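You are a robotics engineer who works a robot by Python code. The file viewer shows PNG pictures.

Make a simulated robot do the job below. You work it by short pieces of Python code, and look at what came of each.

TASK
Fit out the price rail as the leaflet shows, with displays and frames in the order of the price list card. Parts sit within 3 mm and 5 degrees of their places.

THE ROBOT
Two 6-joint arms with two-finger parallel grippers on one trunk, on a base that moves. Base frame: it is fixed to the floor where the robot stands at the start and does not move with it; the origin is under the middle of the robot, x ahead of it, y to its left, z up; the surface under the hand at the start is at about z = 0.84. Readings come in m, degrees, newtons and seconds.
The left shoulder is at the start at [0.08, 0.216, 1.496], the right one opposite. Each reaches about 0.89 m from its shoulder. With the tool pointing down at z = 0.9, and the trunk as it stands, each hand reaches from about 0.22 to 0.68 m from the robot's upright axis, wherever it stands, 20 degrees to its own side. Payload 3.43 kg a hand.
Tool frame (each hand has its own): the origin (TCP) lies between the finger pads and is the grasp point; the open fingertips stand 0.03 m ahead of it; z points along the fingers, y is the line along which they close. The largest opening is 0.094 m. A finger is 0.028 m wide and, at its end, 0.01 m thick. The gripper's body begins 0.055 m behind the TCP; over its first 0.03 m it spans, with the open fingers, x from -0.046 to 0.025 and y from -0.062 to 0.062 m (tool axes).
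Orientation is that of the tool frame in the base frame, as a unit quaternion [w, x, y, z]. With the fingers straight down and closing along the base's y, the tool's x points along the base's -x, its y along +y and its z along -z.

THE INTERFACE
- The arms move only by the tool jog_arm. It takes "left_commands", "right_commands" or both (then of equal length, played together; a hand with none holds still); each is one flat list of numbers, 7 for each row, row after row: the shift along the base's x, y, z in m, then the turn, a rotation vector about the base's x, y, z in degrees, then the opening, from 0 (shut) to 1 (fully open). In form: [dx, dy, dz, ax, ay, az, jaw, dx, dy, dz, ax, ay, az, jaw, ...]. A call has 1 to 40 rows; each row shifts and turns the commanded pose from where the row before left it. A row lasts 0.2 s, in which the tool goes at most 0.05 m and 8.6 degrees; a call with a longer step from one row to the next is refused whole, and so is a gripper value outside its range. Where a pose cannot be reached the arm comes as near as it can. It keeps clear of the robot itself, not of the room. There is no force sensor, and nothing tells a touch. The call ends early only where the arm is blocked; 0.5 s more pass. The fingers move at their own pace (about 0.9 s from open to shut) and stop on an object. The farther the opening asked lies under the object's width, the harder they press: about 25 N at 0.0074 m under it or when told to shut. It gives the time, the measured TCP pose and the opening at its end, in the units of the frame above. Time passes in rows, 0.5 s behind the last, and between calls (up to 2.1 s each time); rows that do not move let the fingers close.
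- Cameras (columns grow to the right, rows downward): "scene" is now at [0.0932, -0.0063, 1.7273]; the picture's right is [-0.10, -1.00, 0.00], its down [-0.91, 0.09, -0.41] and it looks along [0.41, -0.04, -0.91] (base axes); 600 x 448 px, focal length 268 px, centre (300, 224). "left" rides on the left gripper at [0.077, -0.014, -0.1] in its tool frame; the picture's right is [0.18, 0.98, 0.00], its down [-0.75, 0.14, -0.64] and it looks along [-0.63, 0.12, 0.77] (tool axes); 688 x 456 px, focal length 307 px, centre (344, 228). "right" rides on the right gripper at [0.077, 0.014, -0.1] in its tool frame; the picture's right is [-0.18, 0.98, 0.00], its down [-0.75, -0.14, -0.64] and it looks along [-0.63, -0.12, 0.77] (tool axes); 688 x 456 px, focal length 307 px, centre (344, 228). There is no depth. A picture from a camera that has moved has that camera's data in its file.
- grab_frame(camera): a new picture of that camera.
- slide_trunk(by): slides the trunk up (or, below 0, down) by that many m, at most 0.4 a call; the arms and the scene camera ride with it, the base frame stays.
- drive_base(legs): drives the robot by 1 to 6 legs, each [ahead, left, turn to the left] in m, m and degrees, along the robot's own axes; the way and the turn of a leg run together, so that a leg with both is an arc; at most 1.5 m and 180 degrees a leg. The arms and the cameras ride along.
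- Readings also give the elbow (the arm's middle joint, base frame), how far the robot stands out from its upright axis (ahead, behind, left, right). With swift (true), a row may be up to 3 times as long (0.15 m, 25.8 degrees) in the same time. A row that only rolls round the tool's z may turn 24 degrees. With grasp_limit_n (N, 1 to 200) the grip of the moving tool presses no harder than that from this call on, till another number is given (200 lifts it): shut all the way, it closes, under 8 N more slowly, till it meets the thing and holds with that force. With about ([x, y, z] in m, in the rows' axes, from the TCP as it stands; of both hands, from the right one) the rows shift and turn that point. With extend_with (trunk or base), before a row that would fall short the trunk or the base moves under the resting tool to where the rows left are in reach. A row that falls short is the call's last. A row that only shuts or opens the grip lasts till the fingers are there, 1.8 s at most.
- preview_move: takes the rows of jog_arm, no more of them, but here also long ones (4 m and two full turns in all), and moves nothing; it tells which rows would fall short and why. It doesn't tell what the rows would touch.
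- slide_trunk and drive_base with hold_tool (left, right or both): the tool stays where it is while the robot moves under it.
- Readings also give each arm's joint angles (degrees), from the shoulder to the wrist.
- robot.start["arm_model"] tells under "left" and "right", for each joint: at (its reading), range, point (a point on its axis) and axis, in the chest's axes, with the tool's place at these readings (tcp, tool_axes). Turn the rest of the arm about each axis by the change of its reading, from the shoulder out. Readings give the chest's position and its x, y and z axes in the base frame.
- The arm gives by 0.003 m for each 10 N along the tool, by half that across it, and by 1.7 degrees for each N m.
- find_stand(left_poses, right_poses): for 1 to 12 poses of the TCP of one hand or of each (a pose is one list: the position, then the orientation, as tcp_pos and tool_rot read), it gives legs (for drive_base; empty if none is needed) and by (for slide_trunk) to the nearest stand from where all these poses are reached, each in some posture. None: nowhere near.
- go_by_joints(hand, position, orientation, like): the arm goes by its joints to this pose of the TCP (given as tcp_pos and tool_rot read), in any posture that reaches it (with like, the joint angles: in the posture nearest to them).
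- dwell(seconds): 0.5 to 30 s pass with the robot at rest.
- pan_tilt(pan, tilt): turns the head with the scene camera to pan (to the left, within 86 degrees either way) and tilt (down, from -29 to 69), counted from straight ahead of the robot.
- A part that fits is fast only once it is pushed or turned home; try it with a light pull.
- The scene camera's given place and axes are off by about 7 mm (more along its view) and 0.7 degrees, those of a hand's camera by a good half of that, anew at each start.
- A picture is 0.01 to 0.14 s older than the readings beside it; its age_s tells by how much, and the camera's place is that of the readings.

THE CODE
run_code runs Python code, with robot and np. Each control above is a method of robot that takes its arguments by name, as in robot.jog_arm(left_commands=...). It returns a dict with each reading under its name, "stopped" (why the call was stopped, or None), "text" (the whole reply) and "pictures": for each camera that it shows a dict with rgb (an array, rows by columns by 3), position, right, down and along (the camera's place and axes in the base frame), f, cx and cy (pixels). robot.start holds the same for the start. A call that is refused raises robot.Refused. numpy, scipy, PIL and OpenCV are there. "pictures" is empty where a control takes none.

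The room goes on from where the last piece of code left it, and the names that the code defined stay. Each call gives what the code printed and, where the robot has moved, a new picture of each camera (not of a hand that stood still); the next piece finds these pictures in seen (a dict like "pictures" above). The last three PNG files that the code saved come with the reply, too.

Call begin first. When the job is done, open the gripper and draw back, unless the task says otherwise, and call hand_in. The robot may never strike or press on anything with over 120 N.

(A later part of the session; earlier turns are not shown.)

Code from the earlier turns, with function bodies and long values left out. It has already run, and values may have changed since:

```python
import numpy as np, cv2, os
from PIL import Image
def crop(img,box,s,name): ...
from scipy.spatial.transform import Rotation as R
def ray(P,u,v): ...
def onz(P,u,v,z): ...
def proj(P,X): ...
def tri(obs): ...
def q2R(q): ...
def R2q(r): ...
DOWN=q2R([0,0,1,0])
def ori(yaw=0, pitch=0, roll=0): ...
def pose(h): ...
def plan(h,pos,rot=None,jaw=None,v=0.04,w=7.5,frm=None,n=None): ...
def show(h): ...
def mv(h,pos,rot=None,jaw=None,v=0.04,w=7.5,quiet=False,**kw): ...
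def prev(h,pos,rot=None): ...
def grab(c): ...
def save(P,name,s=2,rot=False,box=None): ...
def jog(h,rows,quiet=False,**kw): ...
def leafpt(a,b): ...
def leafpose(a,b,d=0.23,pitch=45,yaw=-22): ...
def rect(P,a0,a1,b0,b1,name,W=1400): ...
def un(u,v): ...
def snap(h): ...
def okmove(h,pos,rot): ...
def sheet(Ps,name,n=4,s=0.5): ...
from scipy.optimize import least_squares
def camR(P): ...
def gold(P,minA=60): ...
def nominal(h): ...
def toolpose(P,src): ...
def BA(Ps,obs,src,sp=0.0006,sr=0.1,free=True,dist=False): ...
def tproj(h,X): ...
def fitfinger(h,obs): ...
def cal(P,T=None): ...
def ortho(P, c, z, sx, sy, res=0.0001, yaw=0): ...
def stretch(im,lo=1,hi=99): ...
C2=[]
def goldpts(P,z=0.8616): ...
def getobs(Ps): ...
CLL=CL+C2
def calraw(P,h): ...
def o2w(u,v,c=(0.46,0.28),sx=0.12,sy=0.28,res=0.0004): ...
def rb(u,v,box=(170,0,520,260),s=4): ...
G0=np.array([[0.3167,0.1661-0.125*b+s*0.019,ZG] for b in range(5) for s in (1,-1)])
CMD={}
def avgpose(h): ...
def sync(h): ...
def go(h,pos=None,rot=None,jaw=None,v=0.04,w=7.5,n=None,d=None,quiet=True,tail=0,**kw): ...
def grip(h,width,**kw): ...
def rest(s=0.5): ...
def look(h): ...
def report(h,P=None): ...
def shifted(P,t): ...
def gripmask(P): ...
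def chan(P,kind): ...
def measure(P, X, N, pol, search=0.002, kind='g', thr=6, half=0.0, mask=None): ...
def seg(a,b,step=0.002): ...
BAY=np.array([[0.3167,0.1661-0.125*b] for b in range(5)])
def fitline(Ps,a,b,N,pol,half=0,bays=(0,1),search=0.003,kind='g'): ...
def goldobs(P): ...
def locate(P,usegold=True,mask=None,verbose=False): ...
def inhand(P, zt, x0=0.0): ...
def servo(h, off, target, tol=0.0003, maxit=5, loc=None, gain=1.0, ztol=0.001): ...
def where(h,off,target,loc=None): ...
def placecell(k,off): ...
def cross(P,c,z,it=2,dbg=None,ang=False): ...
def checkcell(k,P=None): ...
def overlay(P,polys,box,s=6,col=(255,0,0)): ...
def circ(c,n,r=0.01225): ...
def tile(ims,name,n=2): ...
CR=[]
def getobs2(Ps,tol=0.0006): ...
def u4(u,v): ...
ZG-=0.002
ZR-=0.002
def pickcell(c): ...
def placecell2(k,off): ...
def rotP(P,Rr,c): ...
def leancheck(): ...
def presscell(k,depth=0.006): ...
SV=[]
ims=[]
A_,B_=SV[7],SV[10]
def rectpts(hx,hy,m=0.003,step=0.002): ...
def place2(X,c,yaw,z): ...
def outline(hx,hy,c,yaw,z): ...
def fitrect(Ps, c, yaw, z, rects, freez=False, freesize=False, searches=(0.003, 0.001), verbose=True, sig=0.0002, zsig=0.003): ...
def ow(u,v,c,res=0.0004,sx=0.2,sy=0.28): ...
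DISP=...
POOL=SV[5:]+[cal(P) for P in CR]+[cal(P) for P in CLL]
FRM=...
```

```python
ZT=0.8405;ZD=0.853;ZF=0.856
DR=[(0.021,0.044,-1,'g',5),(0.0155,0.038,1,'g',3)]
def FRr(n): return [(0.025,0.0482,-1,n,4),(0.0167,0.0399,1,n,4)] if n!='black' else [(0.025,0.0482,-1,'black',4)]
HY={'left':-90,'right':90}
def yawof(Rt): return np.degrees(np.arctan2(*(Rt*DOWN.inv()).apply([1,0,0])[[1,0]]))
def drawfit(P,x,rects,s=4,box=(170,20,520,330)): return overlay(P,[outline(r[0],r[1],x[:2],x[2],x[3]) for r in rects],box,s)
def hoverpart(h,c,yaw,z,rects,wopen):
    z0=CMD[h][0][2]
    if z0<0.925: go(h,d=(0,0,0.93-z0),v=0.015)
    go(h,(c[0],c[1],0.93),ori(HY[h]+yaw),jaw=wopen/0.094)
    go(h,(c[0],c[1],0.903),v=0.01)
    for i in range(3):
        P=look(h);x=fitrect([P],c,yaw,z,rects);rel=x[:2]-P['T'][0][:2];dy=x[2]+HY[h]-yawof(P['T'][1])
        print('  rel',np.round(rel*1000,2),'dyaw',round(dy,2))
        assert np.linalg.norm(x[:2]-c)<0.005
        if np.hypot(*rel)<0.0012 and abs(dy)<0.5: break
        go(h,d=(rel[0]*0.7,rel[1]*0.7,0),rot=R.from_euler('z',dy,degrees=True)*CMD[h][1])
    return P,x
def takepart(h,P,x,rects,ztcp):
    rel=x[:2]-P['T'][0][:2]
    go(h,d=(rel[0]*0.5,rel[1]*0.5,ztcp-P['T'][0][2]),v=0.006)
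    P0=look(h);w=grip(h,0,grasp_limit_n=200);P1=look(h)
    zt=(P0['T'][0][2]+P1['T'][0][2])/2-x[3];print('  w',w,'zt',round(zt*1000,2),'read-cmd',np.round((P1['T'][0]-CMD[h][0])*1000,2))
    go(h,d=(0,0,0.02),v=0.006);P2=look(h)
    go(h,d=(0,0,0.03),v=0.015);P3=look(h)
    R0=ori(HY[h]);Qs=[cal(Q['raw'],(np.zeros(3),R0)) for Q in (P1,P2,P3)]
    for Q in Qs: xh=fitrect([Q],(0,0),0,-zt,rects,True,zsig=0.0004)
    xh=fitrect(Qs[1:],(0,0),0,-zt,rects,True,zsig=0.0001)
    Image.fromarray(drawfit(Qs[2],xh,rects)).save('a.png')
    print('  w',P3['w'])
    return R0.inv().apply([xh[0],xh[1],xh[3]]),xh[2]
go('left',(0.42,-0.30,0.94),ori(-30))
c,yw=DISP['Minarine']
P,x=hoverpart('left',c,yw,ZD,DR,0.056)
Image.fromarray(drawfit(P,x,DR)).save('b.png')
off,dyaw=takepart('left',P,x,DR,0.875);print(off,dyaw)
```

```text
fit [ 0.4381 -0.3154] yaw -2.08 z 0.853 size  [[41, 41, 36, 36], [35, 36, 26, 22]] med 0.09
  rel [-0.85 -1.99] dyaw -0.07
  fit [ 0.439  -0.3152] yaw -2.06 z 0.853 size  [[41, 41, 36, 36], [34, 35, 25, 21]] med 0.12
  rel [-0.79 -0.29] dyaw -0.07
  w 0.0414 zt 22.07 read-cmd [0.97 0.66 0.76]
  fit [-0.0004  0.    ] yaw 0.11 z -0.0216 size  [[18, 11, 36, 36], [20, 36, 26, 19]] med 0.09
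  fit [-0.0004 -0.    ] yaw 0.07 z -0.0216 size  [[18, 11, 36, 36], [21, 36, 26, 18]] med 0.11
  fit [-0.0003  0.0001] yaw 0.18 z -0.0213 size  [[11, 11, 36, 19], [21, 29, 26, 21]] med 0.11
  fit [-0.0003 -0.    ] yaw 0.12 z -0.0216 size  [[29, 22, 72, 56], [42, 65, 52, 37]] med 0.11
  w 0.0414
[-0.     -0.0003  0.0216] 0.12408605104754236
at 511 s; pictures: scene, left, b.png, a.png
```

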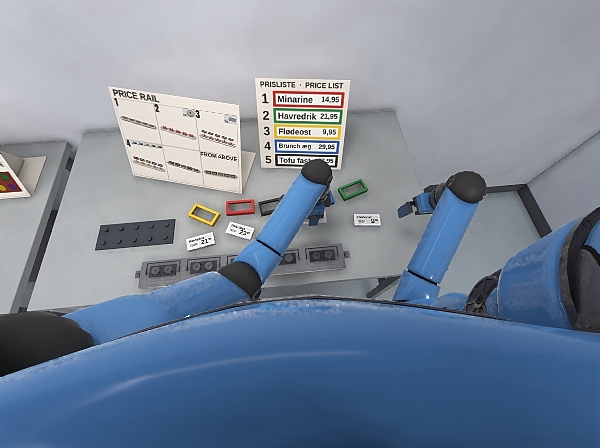

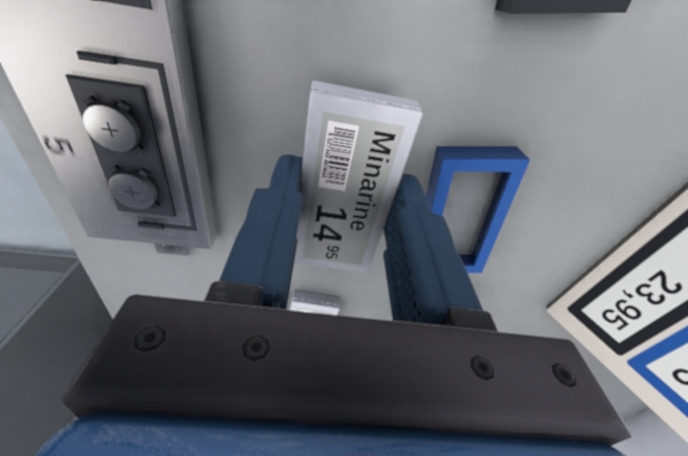

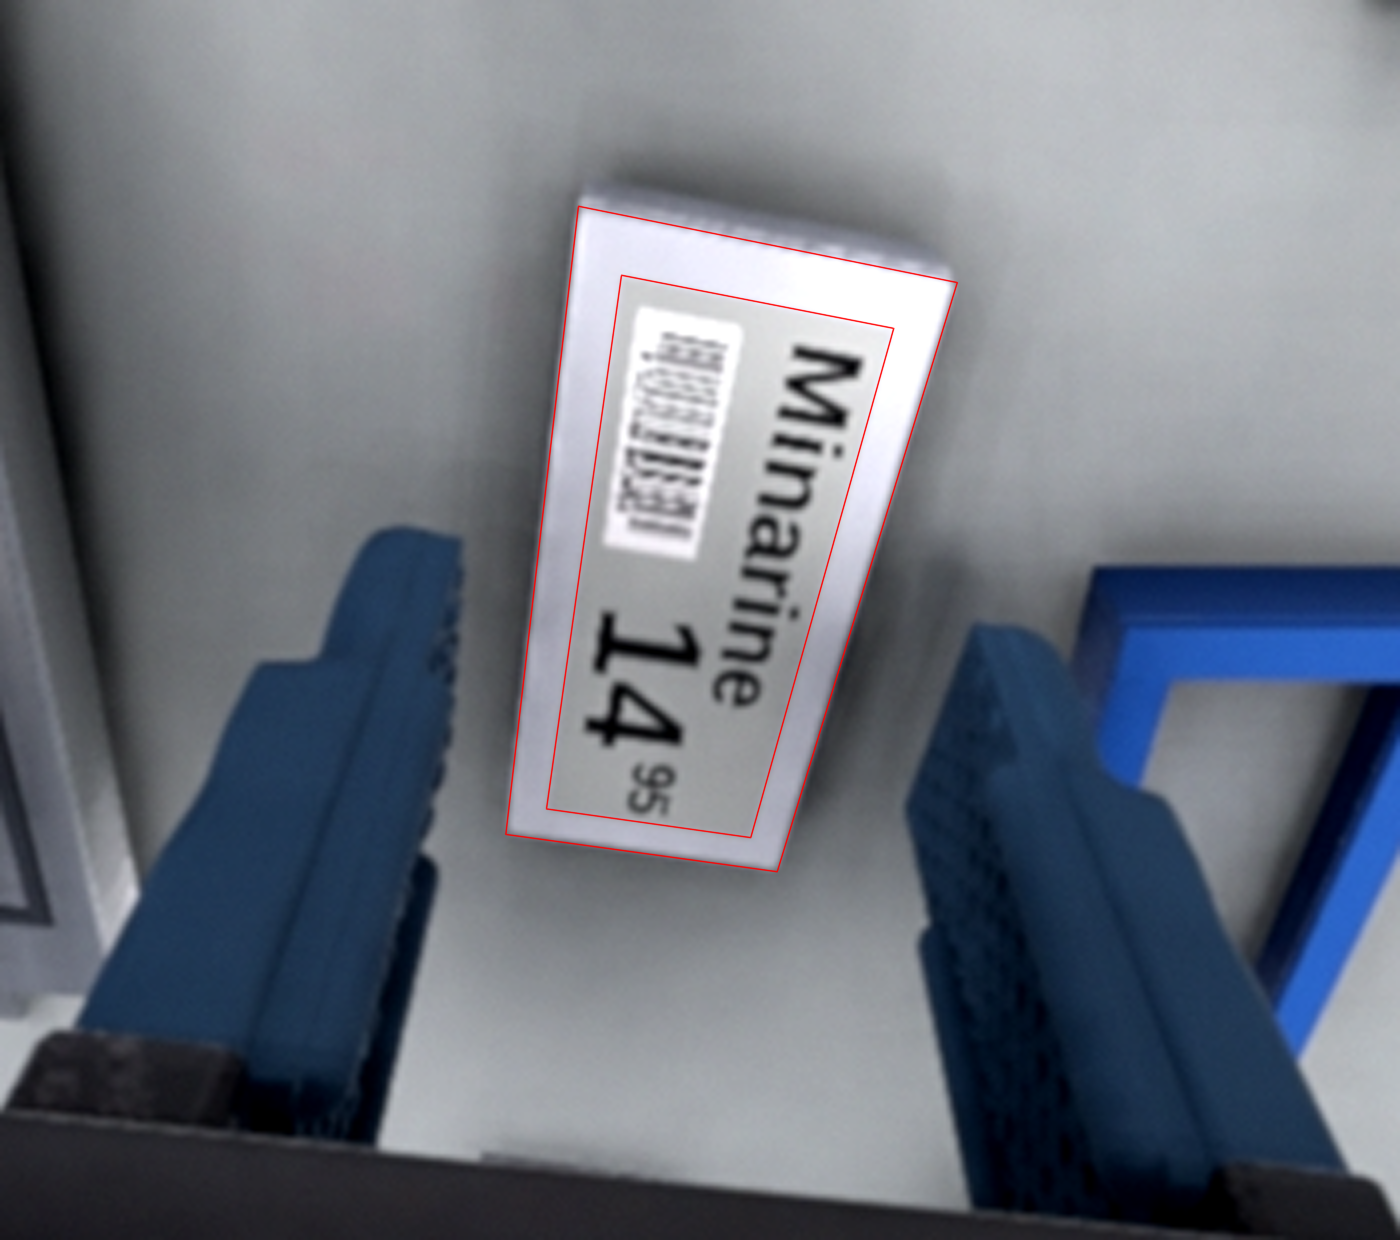

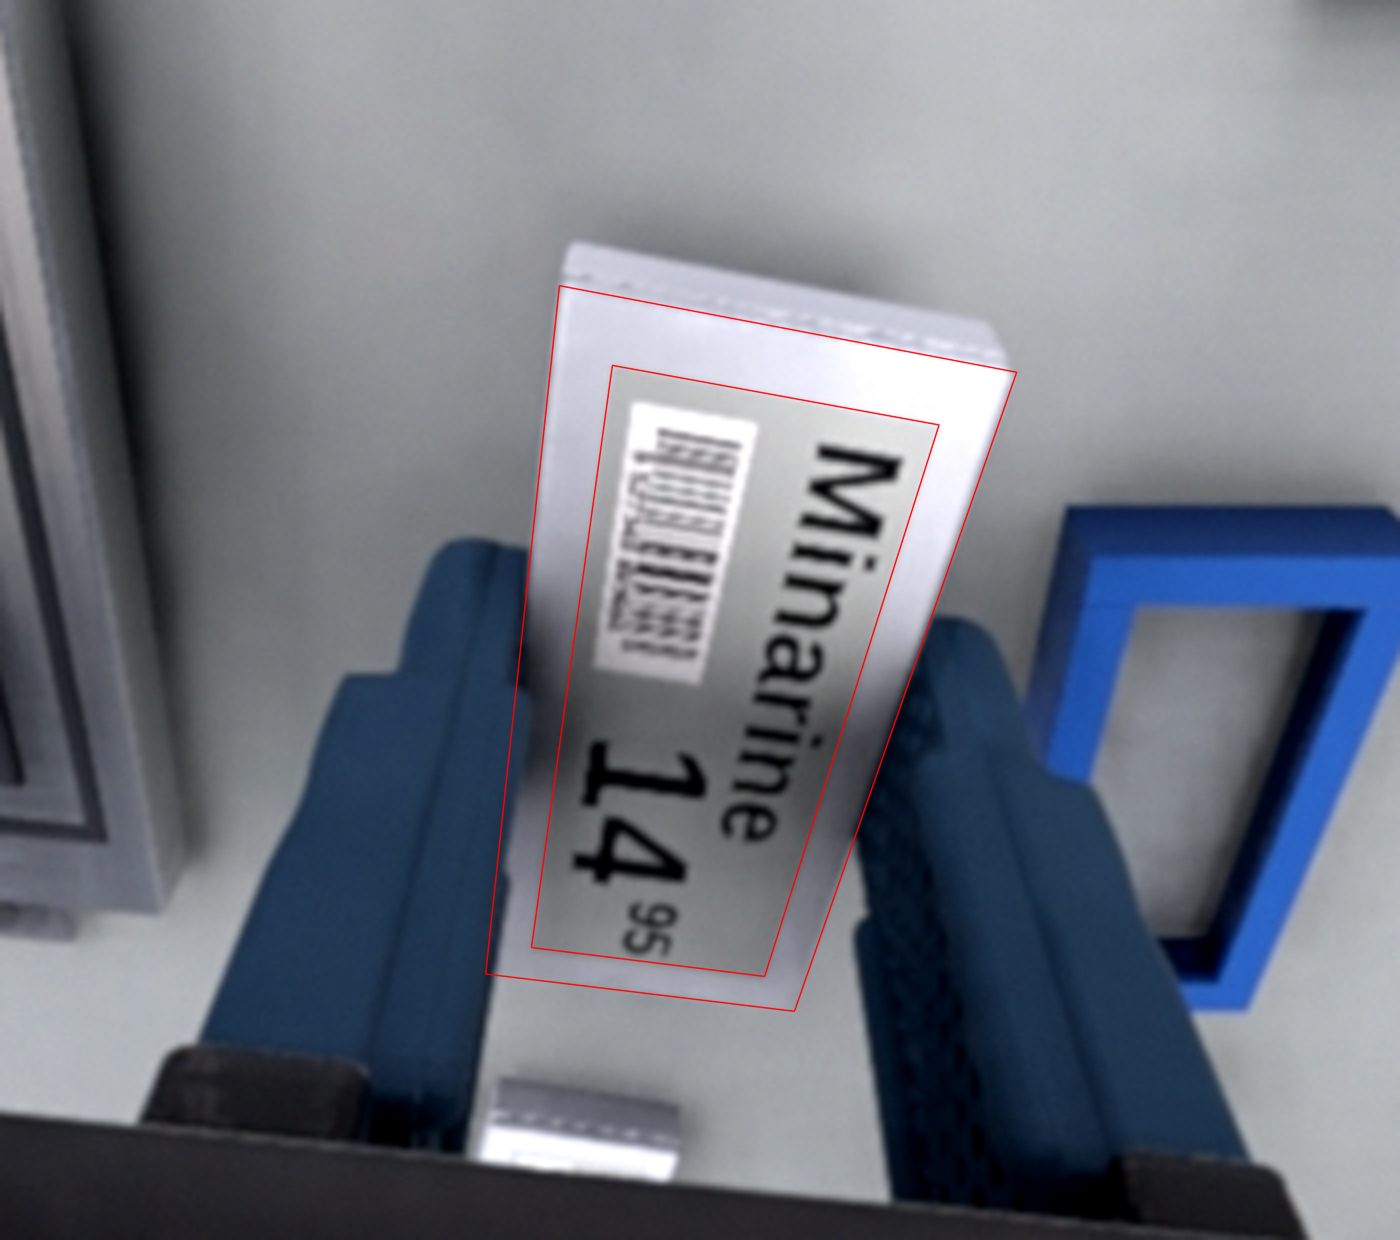

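```python
def partmask(P,off,hx,hy,ht):
    pts=np.array([[off[0]+a*(hy+0.001),off[1]+b*(hx+0.001),off[2]+c] for a in(-1,1) for b in(-1,1) for c in (0,ht)])
    m=np.zeros((456,688),np.uint8);cv2.fillConvexPoly(m,cv2.convexHull(tproj(P['h'],pts).astype(np.int32)),1);return m
def mkloc(off,hx,hy,ht): return lambda P: locate(P,False,partmask(P,off,hx,hy,ht))
def overbay(h,b,off,dyaw,hx,hy,ht,clear):
    top=np.array([*BAY[b],ZR+ht]);ro=ori(HY[h]-dyaw);o=ro.apply(off);loc=mkloc(off,hx,hy,ht)
    go(h,top-o+[0,0,0.04],ro)
    go(h,top-o+[0,0,clear+0.002],v=0.01)
    P=look(h);rv=(ro*P['T'][1].inv()).as_rotvec(degrees=True);print('  rot err',np.round(rv,2))
    if np.abs(rv).max()>0.15: go(h,rot=R.from_rotvec(rv,degrees=True)*CMD[h][1])
    P,err=servo(h,off,top+[0,0,clear],tol=0.0006,ztol=0.0015,gain=0.6,maxit=3,loc=loc)
    print('  rot err',np.round((ro*P['T'][1].inv()).as_rotvec(degrees=True),2))
    return P,err,top,loc
h='left';b=0
P,err,top,loc=overbay(h,b,off,dyaw,0.021,0.044,0.0125,0.012)
go(h,d=(err[0]*0.5,err[1]*0.5,err[2]-0.006),v=0.003)
P,err=servo(h,off,top+[0,0,0.006],tol=0.0005,ztol=0.0015,gain=0.55,maxit=4,loc=loc)
Image.fromarray(overlay(P,[outline(0.0177,0.0408,BAY[b],0,ZR),outline(0.0276,0.05055,BAY[b],0,ZR)],(170,20,520,330),4)).save('a.png')
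```

```text
rot err [-0.26 -0.23  0.02]
  err [-0.68 -0.85 -3.74] (12, 9, 0) rot [-0.05 -0.04  0.03]
  err [-1.13 -0.74 -1.16] (11, 9, 0) rot [-0.1   0.04  0.07]
  err [-0.3   0.45  0.36] (10, 9, 0) rot [-0.1  -0.02  0.04]
  rot err [ 0.36  0.25 -0.06]
  err [-0.06 -0.34 -0.07] (7, 18, 0) rot [-0.09 -0.1  -0.01]
at 517 s; pictures: scene, left, a.png
```

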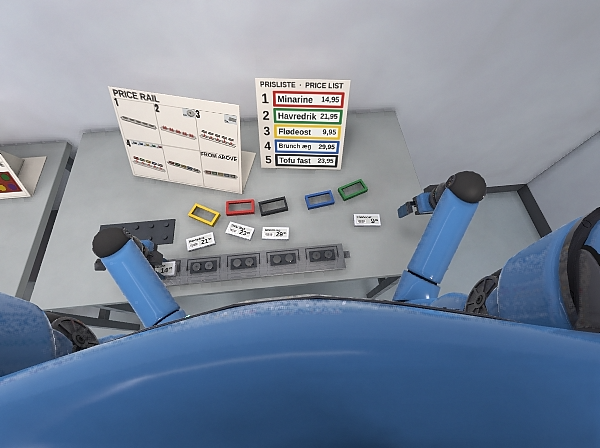

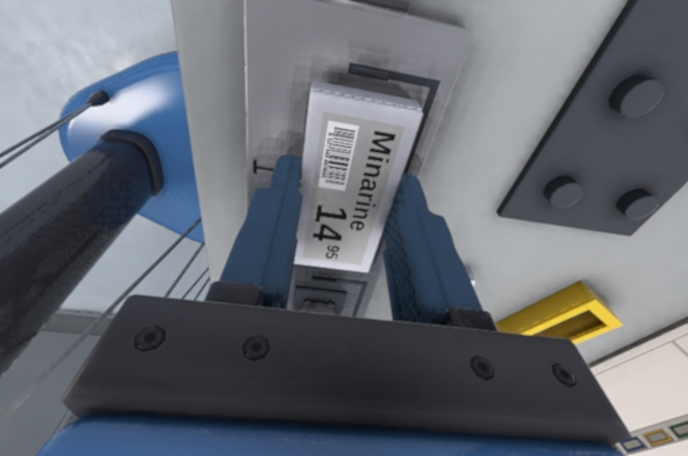

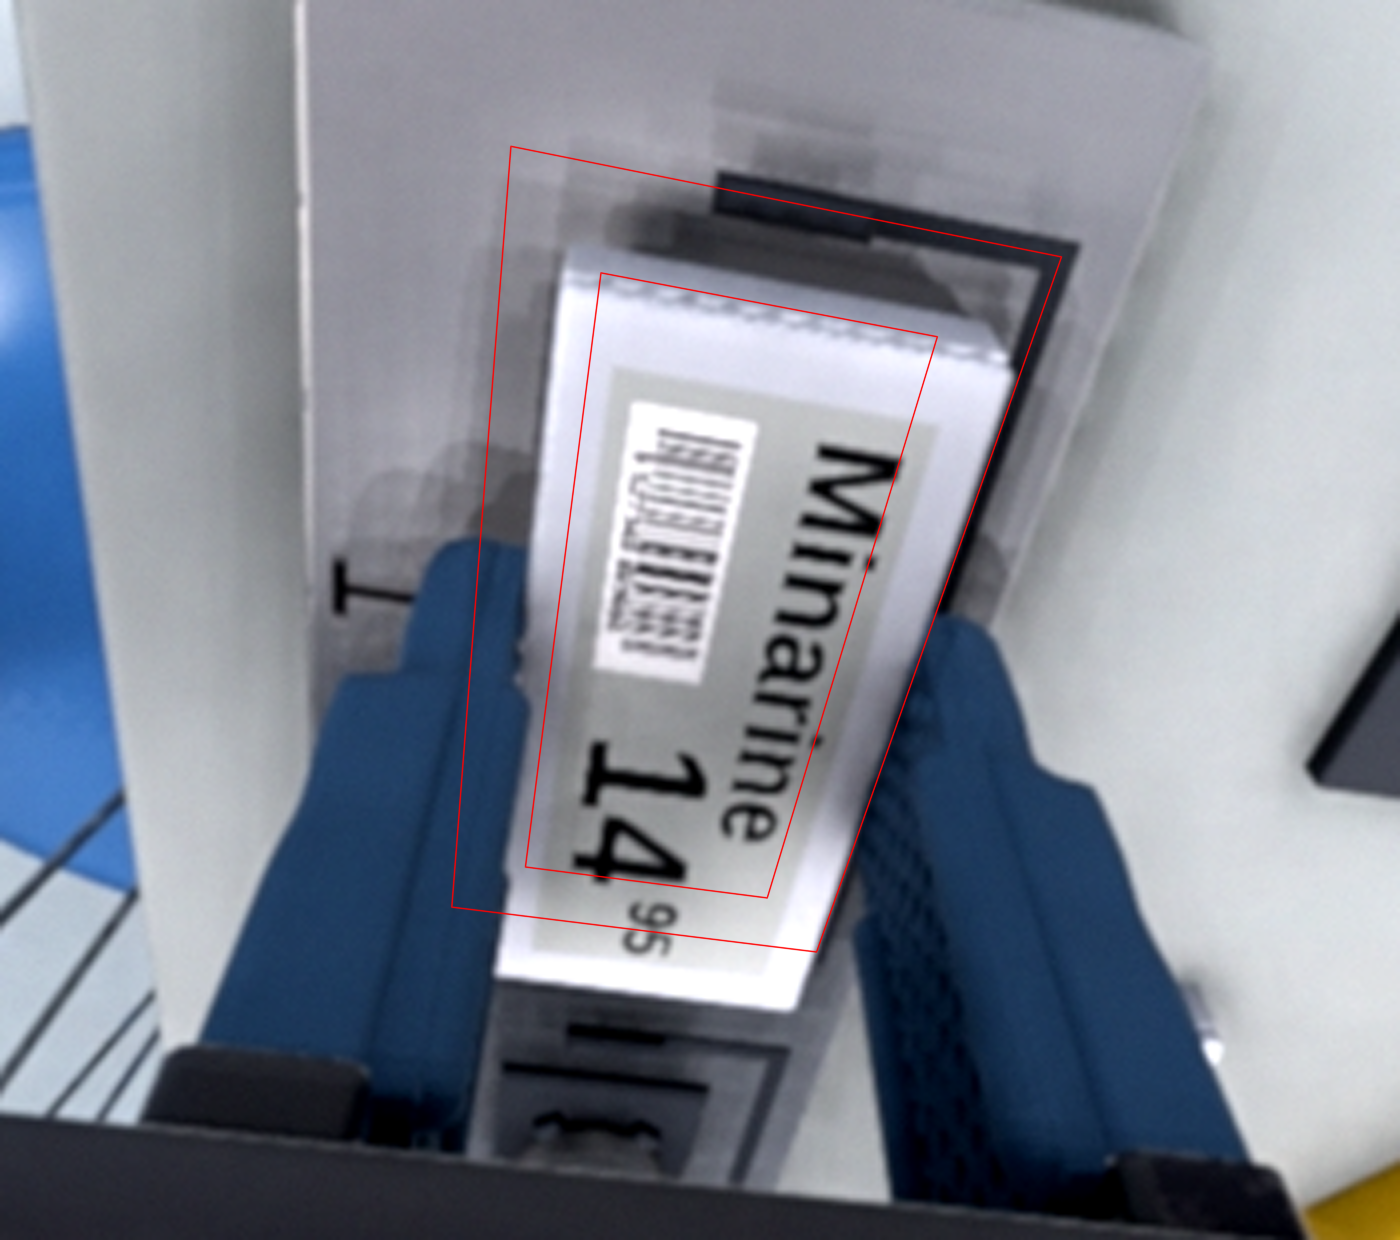

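```python
go(h,rot=ori(HY[h]-dyaw))
P,err=servo(h,off,top+[0,0,0.0055],tol=0.0005,ztol=0.0015,gain=0.55,maxit=4,loc=loc)
for i in range(5):
    go(h,d=(0,0,-0.002),v=0.002);P,e=where(h,off,top,loc)
    if e[2]>0.001 and (P['T'][0]-CMD[h][0])[2]>0.004: break
x=fitrect([P],BAY[b],0,top[2],DR,True,zsig=0.001);print((x[:2]-BAY[b])*1000,(x[3]-ZR)*1000)
```

```text
err [-0.28 -0.36 -0.58] (7, 18, 0) rot [-0.35 -0.33  0.01]
  at [-0.85  0.23  4.64] tcp-cmd [0.46 0.86 1.22] (6, 18, 0) rot [0.27 0.19 0.12] w 0.0414
  at [-0.39  0.32  3.04] tcp-cmd [0.85 1.05 1.62] (5, 18, 0) rot [0.   0.04 0.04] w 0.0414
  at [ 0.03 -0.04  1.72] tcp-cmd [1.28 0.61 2.3 ] (4, 18, 0) rot [ 0.23  0.04 -0.01] w 0.0414
  at [0.   0.01 1.86] tcp-cmd [1.25 0.65 4.44] (4, 18, 0) rot [ 0.23  0.04 -0.01] w 0.0414
  fit [0.3167 0.1661] yaw -0.06 z 0.8696 size  [[18, 11, 36, 36], [20, 34, 25, 21]] med 0.09
[0.002  0.0021] 14.451229199040739
at 521 s; pictures: scene, left
```

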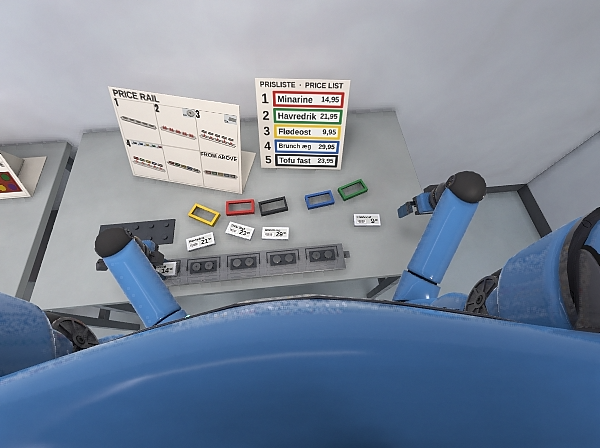

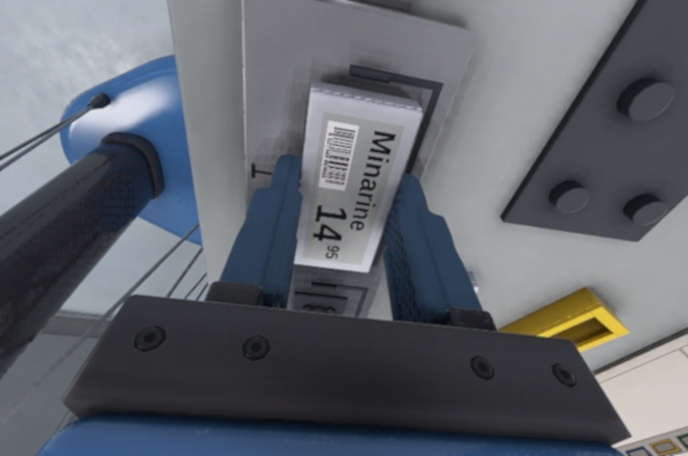

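```python
for i in range(3):
    go(h,d=(0,0,-0.002),v=0.002);P,e=where(h,off,top,loc)
    x=fitrect([P],BAY[b],0,top[2],DR,True,zsig=0.002);print((x[:2]-BAY[b])*1000,(x[3]-ZR)*1000)
go(h,d=(0,0,0.007),v=0.003);P,e=where(h,off,top,loc)
print(grip(h,0.056));go(h,d=(0,0,0.025),v=0.008)
P=look(h);t,n,_=locate(P,False);P=shifted(P,t);print(n)
x=fitrect([P],BAY[b],0,top[2],DR,True,zsig=0.002);print((x[:2]-BAY[b])*1000,(x[3]-ZR)*1000)
go(h,(0.335,BAY[b][1],0.93),ori(-20),jaw=1)
go(h,(0.335,BAY[b][1],0.92),ori(0,30));Pv=look(h);t,n,_=locate(Pv,False);Pv=shifted(Pv,t);print(n)
x=fitrect([P,Pv],BAY[b],0,top[2],DR,True,zsig=0.002);print((x[:2]-BAY[b])*1000,(x[3]-ZR)*1000)
Image.fromarray(overlay(Pv,[outline(0.021,0.044,BAY[b],0,ZR)],(170,0,520,230),4)[::-1,::-1]).save('a.png')
save(Pv,'b.png',4,True,(170,0,520,230))
```

```text
at [ 0.05 -0.02  1.76] tcp-cmd [1.29 0.62 6.34] (4, 18, 0) rot [ 0.23  0.03 -0.01] w 0.0414
  fit [0.3167 0.1661] yaw -0.07 z 0.8695 size  [[18, 11, 36, 36], [20, 34, 25, 21]] med 0.09
[ 0.033  -0.0221] 14.361275372546057
  at [0.02 0.   1.86] tcp-cmd [1.26 0.65 8.44] (4, 18, 0) rot [ 0.23  0.03 -0.01] w 0.0414
  fit [0.3167 0.1661] yaw -0.09 z 0.8696 size  [[18, 11, 36, 36], [20, 34, 25, 22]] med 0.1
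[-0.0084  0.0083] 14.476159971609226
  at [ 0.07 -0.03  1.72] tcp-cmd [ 1.31  0.61 10.31] (4, 18, 0) rot [ 0.24  0.02 -0.01] w 0.0414
  fit [0.3168 0.1661] yaw -0.05 z 0.8694 size  [[18, 11, 36, 36], [20, 35, 25, 20]] med 0.09
[ 0.0683 -0.0255] 14.31619655155214
  at [-0.01 -0.    1.77] tcp-cmd [1.21 0.66 3.35] (4, 18, 0) rot [ 0.16 -0.02 -0.02] w 0.0414
0.0563
(29, 18, 0)
  fit [0.3167 0.1662] yaw -0.08 z 0.8696 size  [[42, 42, 31, 36], [35, 35, 25, 21]] med 0.11
[-0.0323  0.0717] 14.518334770729835
STOPPED None ["left hand out of reach, approached as far as the arm can: row 5 (row 5: the arm would meet the robot's body; short by 0.001 m and 4.0 degrees)"]
Traceback (most recent call last):
  File "code57", line 10, in <module>
    go(h,(0.335,BAY[b][1],0.92),ori(0,30));Pv=look(h);t,n,_=locate(Pv,False);Pv=shifted(Pv,t);print(n)
    ~~^^^^^^^^^^^^^^^^^^^^^^^^^^^^^^^^^^^^
  File "code20", line 17, in go
    if r.get('bad'): sync(h); raise RuntimeError('move fell short: '+str(r['stopped']))
                              ^^^^^^^^^^^^^^^^^^^^^^^^^^^^^^^^^^^^^^^^^^^^^^^^^^^^^^^^^
RuntimeError: move fell short: None
at 529 s; pictures: scene, left
```

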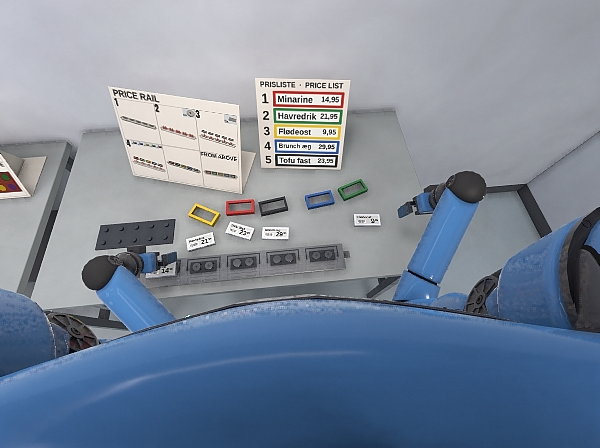

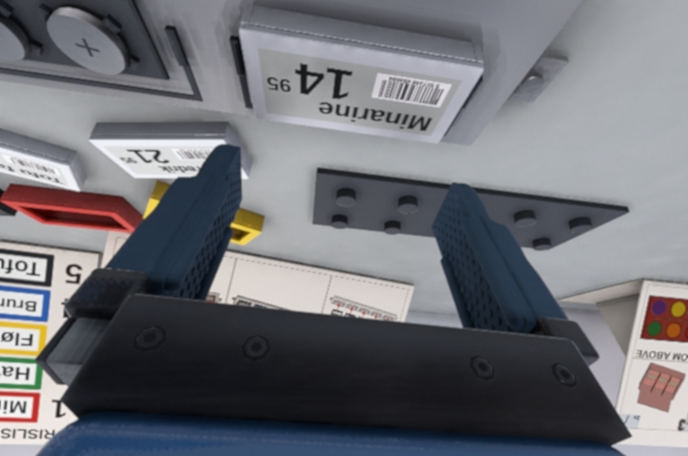

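```python
Pv=look(h);t,n,_=locate(Pv,False);Pv=shifted(Pv,t);print(n,t)
x=fitrect([Pv],BAY[b],0,0.8695,DR,True,zsig=0.002);print((x[:2]-BAY[b])*1000,(x[3]-ZR)*1000)
Image.fromarray(overlay(Pv,[outline(0.021,0.044,BAY[b],0,ZR),outline(0.021,0.044,BAY[b],0,x[3])],(200,0,520,160),4.5)[::-1,::-1]).save('a.png')
save(Pv,'b.png',4.5,True,(200,0,520,160))
c,yw=DISP['Havredrik'];Q=cal(C2[2]);
Q=SV[9];x=fitrect([Q],c,yw,ZD,DR,True,zsig=0.002)
Image.fromarray(overlay(Q,[outline(0.021,0.044,x[:2],x[2],x[3]-0.0144),outline(0.021,0.044,x[:2],x[2],x[3])],(200,30,520,190),4.5)[::-1,::-1]).save('c.png')
```

```text
(26, 27, 0) [ 0.0016 -0.0008 -0.0017]
  fit [0.3189 0.165 ] yaw 0.05 z 0.8671 size  [[39, 41, 37, 37], [31, 36, 25, 25]] med 0.26
[ 2.1528 -1.1239] 11.958522123962423
  fit [0.4061 0.0569] yaw 11.51 z 0.8519 size  [[41, 41, 36, 36], [34, 36, 26, 23]] med 0.19
at 529 s; pictures: a.png, b.png, c.png
```

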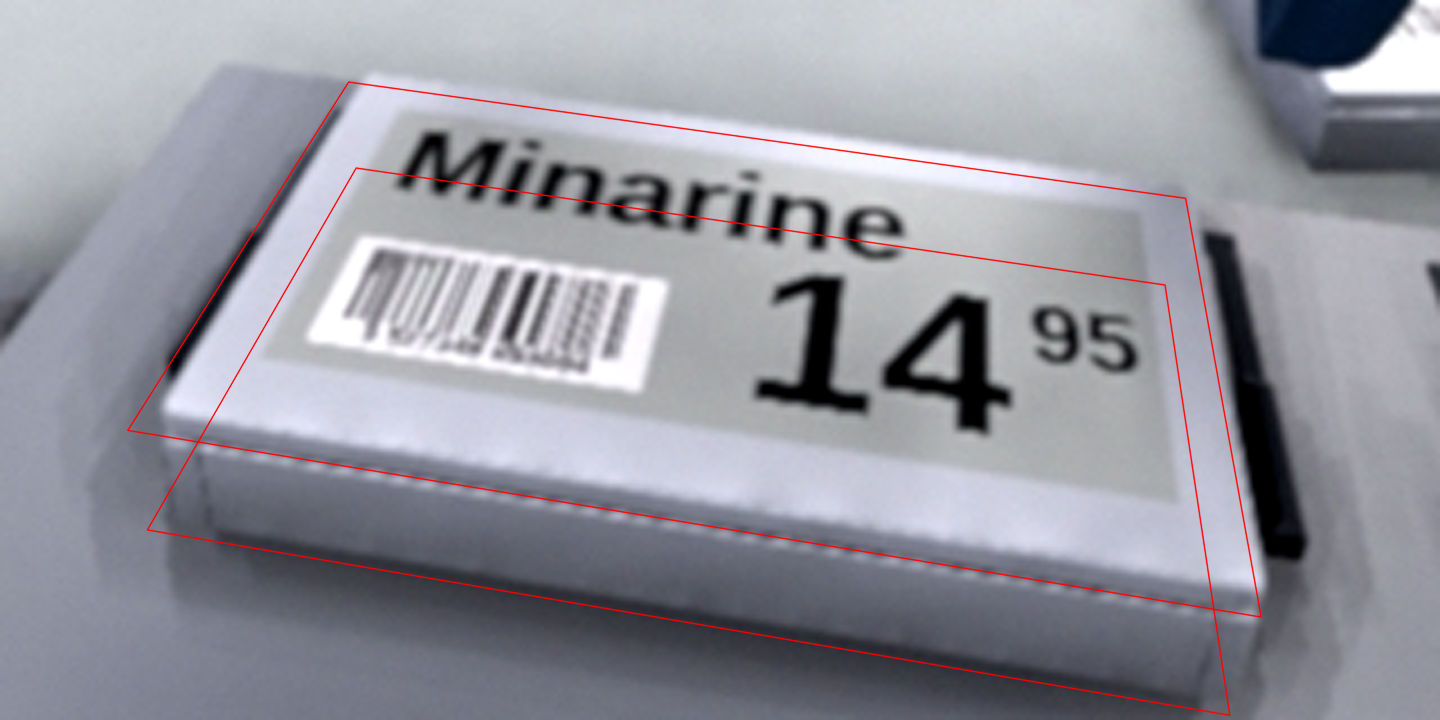

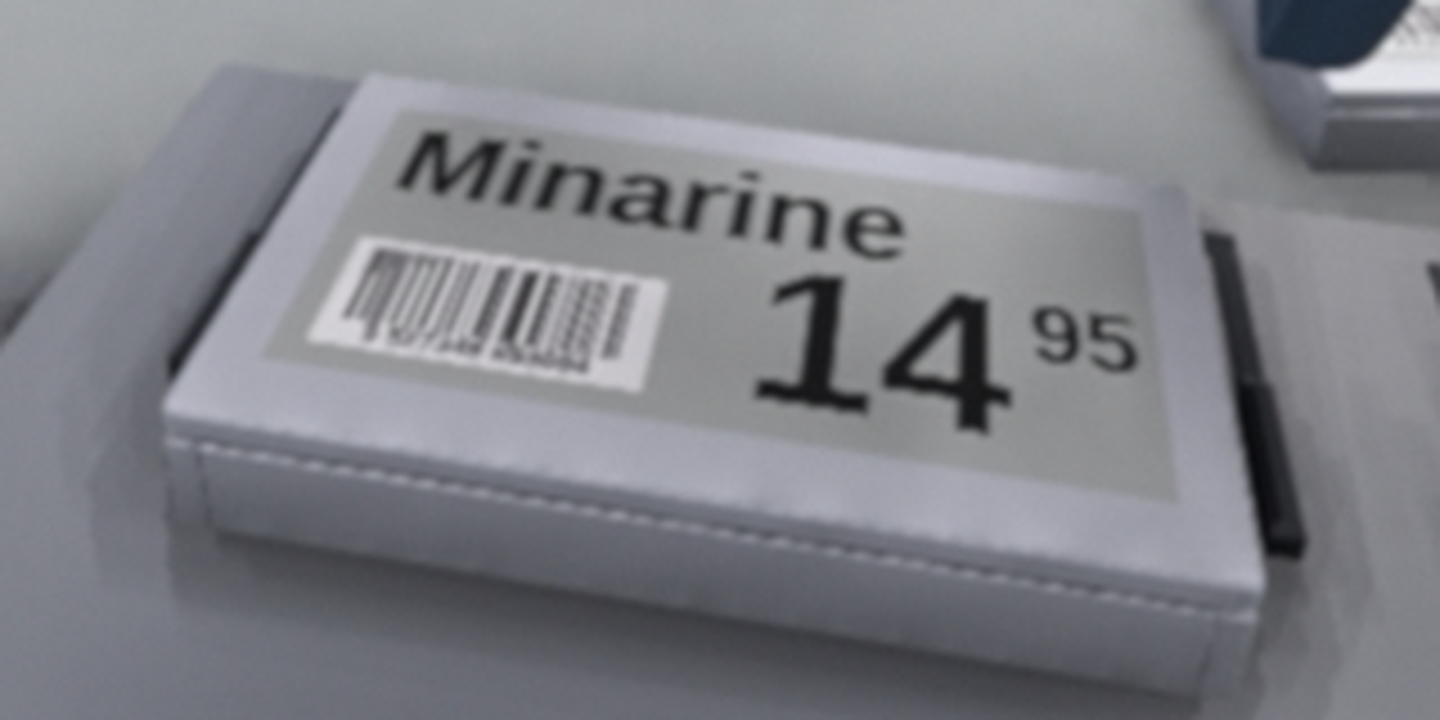

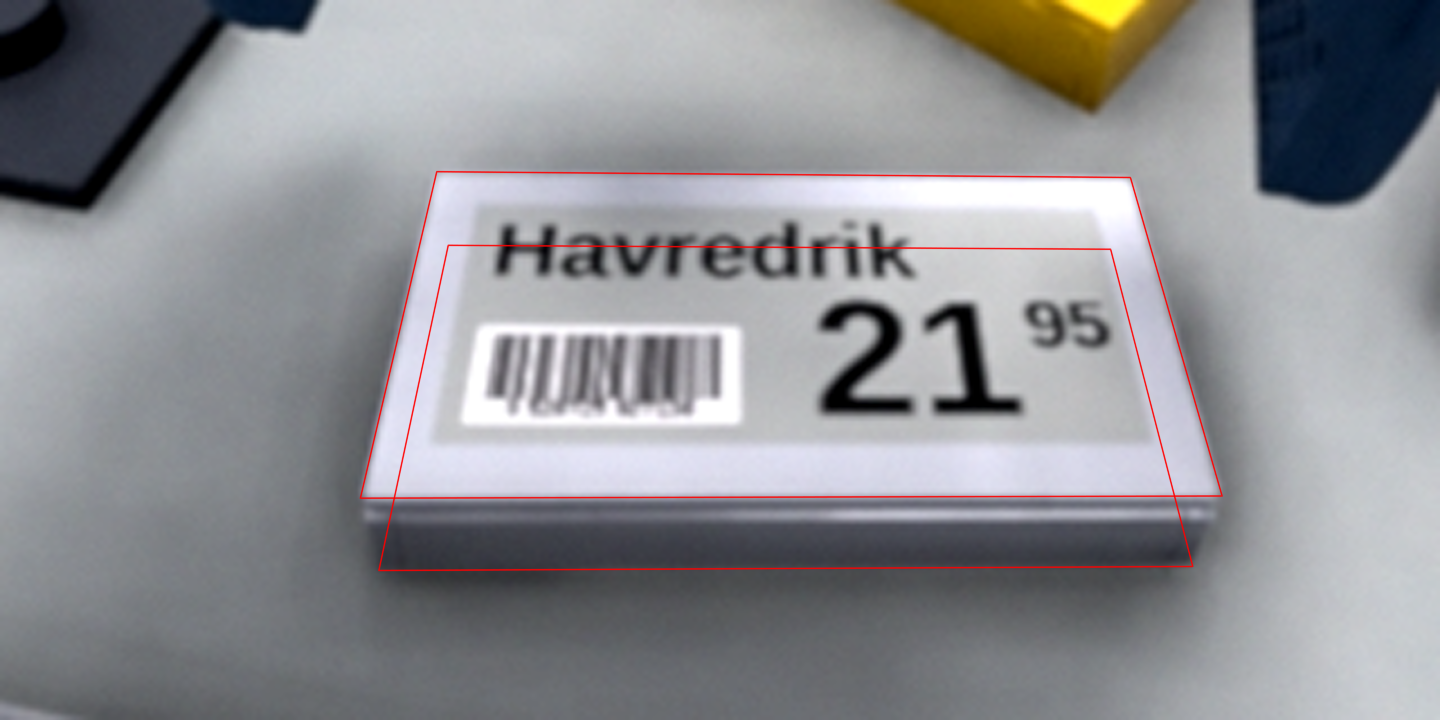

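```python
go('left',(0.37,0.14,0.94),ori(-10));rest();sync('left')
HD=0.0143;HF=0.0172
def seat(h,b,off,dyaw,rects,ht,clears,push=0.008,pull=0.002):
    hx,hy=rects[0][:2]
    top=np.array([*BAY[b],ZR+ht]);ro=ori(HY[h]-dyaw);o=ro.apply(off);loc=mkloc(off,hx,hy,ht)
    go(h,top-o+[0,0,0.045],ro)
    go(h,top-o+[0,0,clears[0]+0.001],v=0.008)
    P,err=servo(h,off,top+[0,0,clears[0]],tol=0.0007,ztol=0.0015,gain=0.6,maxit=4,loc=loc)
    for c0,c1 in zip(clears[:-1],clears[1:]):
        go(h,d=(err[0]*0.5,err[1]*0.5,err[2]+c1-c0),v=0.003)
        P,err=servo(h,off,top+[0,0,c1],tol=0.0006,ztol=0.0015,gain=0.55,maxit=4,loc=loc)
    z0=(P['T'][0]-CMD[h][0])[2]
    go(h,d=(err[0]*0.4,err[1]*0.4,err[2]-clears[-1]-0.002),v=0.002);P,e=where(h,off,top,loc)
    assert e[2]<0.0015,'not down'
    go(h,d=(0,0,-(push-0.002)),v=0.002,tail=2);P,e=where(h,off,top,loc)
    dz=(P['T'][0]-CMD[h][0])[2]-z0
    if pull:
        go(h,d=(0,0,dz+pull),v=0.002,tail=1);P,e2=where(h,off,top,loc)
        print('  pull: rise',round((e2[2]-e[2])*1000,2),'tension mm',round((z0-(P['T'][0]-CMD[h][0])[2])*1000,2))
        go(h,d=(0,0,-pull-push),v=0.002,tail=2);P,e=where(h,off,top,loc)
        dz=(P['T'][0]-CMD[h][0])[2]-z0
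    go(h,d=(0,0,dz-0.002),v=0.003)
    grip(h,2*hx+0.014);go(h,d=(0,0,0.027),v=0.008)
    return checkpart(h,b,rects,ht)
def checkpart(h,b,rects,ht):
    P=look(h);t,n,_=locate(P,False);P=shifted(P,t)
    x=fitrect([P],BAY[b],0,ZR+ht,rects,True,zsig=0.002);print('  bay',b+1,'off',np.round((x[:2]-BAY[b])*1000,2),'yaw',round(x[2],2),'height',round((x[3]-ZR)*1000,2),n)
    return P,x
c,yw=DISP['Havredrik']
P,x=hoverpart('left',c,yw,ZD,DR,0.056)
off,dyaw=takepart('left',P,x,DR,0.874);print(off,dyaw)
P,x=seat('left',1,off,dyaw,DR,HD,(0.012,0.005))
```

```text
fit [0.4054 0.0576] yaw 11.61 z 0.853 size  [[41, 41, 20, 36], [36, 36, 26, 20]] med 0.13
  rel [1.11 1.01] dyaw 0.05
  fit [0.4053 0.0582] yaw 11.6 z 0.853 size  [[41, 41, 23, 36], [35, 35, 25, 21]] med 0.22
  rel [-0.25  0.68] dyaw 0.04
  w 0.0416 zt 22.19 read-cmd [ 0.48 -1.15  0.52]
  fit [-0.0003  0.0001] yaw 0.03 z -0.0223 size  [[19, 11, 36, 36], [20, 34, 26, 21]] med 0.12
  fit [-0.0004  0.0002] yaw -0.02 z -0.0222 size  [[19, 11, 35, 36], [21, 36, 26, 21]] med 0.15
  fit [-0.0004  0.0003] yaw -0.07 z -0.0219 size  [[17, 11, 34, 17], [21, 34, 26, 22]] med 0.17
  fit [-0.0003  0.0002] yaw -0.03 z -0.0221 size  [[36, 22, 69, 53], [44, 70, 52, 42]] med 0.16
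  w 0.0416
[ 0.0002 -0.0003  0.0221] -0.03443476387276313
  err [-0.05  0.74 -1.02] (11, 9, 0) rot [0.28 0.14 0.04]
  err [ 0.2   0.68 -0.61] (11, 9, 0) rot [0.28 0.13 0.05]
  err [ 0.35 -0.48 -0.94] (11, 9, 0) rot [0.28 0.1  0.11]
  err [-0.66  0.14  0.62] (7, 18, 0) rot [0.25 0.1  0.07]
  err [0.28 0.04 0.22] (7, 18, 0) rot [0.24 0.08 0.04]
  at [-0.03 -0.01 -0.12] tcp-cmd [-0.07 -0.76  2.24] (5, 18, 0) rot [ 0.13 -0.06  0.06] w 0.0416
  at [-0.02  0.   -0.07] tcp-cmd [-0.1  -0.77  8.29] (5, 18, 0) rot [ 0.18 -0.14  0.06] w 0.0416
  at [ 0.03 -0.01 -0.16] tcp-cmd [-0.01 -0.76 -1.73] (5, 18, 0) rot [ 0.12 -0.06  0.06] w 0.0416
  pull: rise -0.09 tension mm 2.09
  at [-0.05  0.01 -0.07] tcp-cmd [-0.12 -0.77  8.35] (5, 18, 0) rot [ 0.19 -0.13  0.06] w 0.0416
  fit [0.3167 0.041 ] yaw 0.13 z 0.8693 size  [[41, 41, 36, 37], [36, 36, 26, 21]] med 0.1
  bay 2 off [-0.01 -0.09] yaw 0.13 height 14.2 (33, 18, 0)
at 553 s; pictures: scene, left, a.png
```

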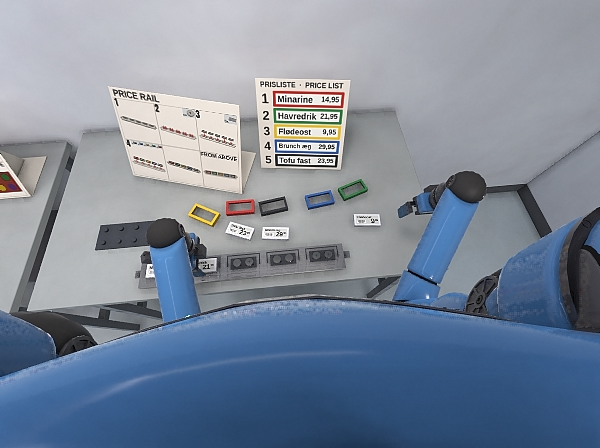

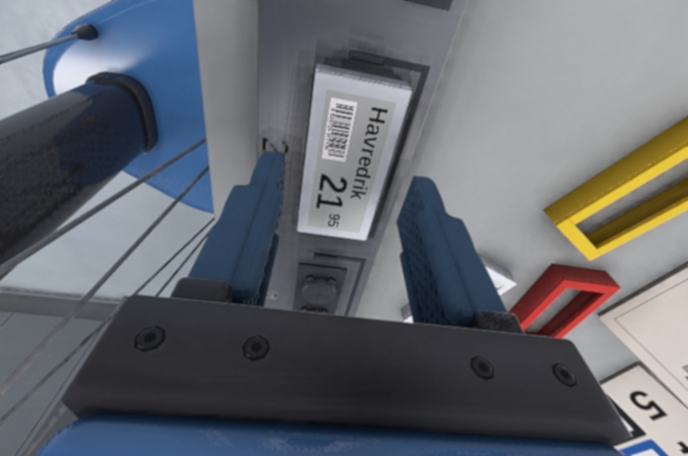

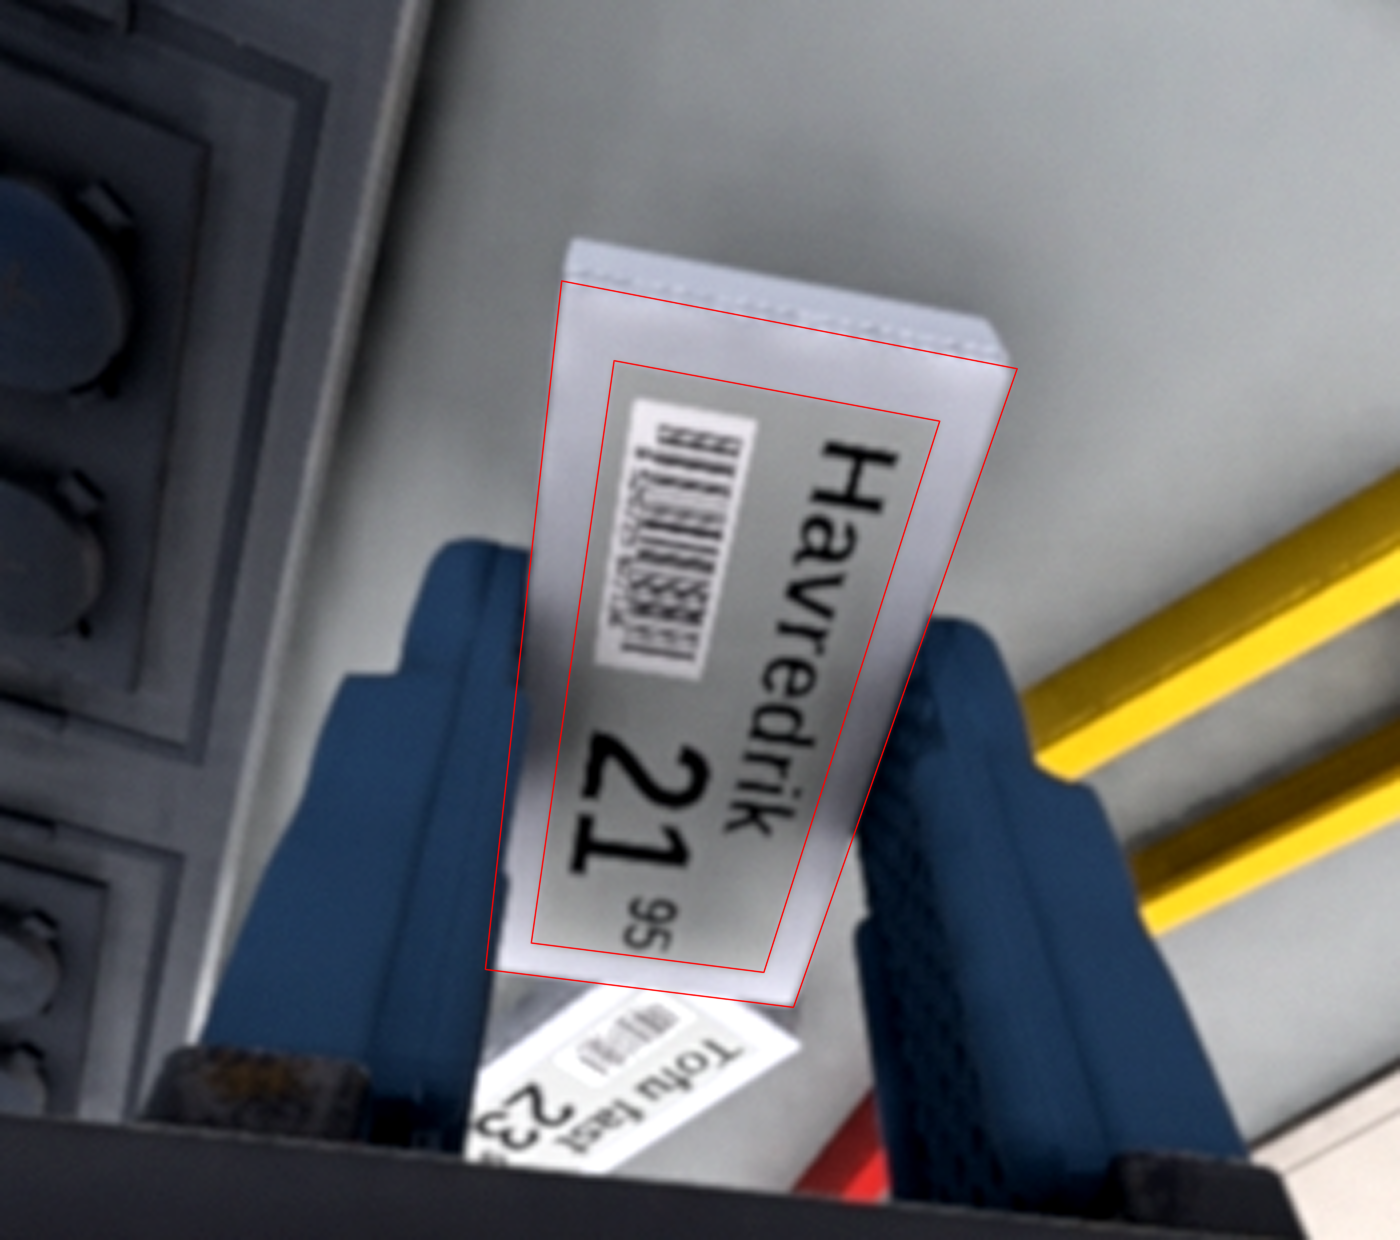

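```python
go('left',d=(0,0,0.03),v=0.015);go('left',(0.40,0.24,0.95))
rest();sync('right')
go('right',(0.47,-0.49,0.95),ori(0));rest()
P=look('right');PR=P
Image.fromarray(ortho(P,(0.48,-0.47),0.854,0.2,0.28,0.0003)).save('a.png')
prev('right',(0.3167,-0.084,0.885),ori(90))
```

```text
every row is in reach
at 558 s; pictures: scene, right, left, a.png
```

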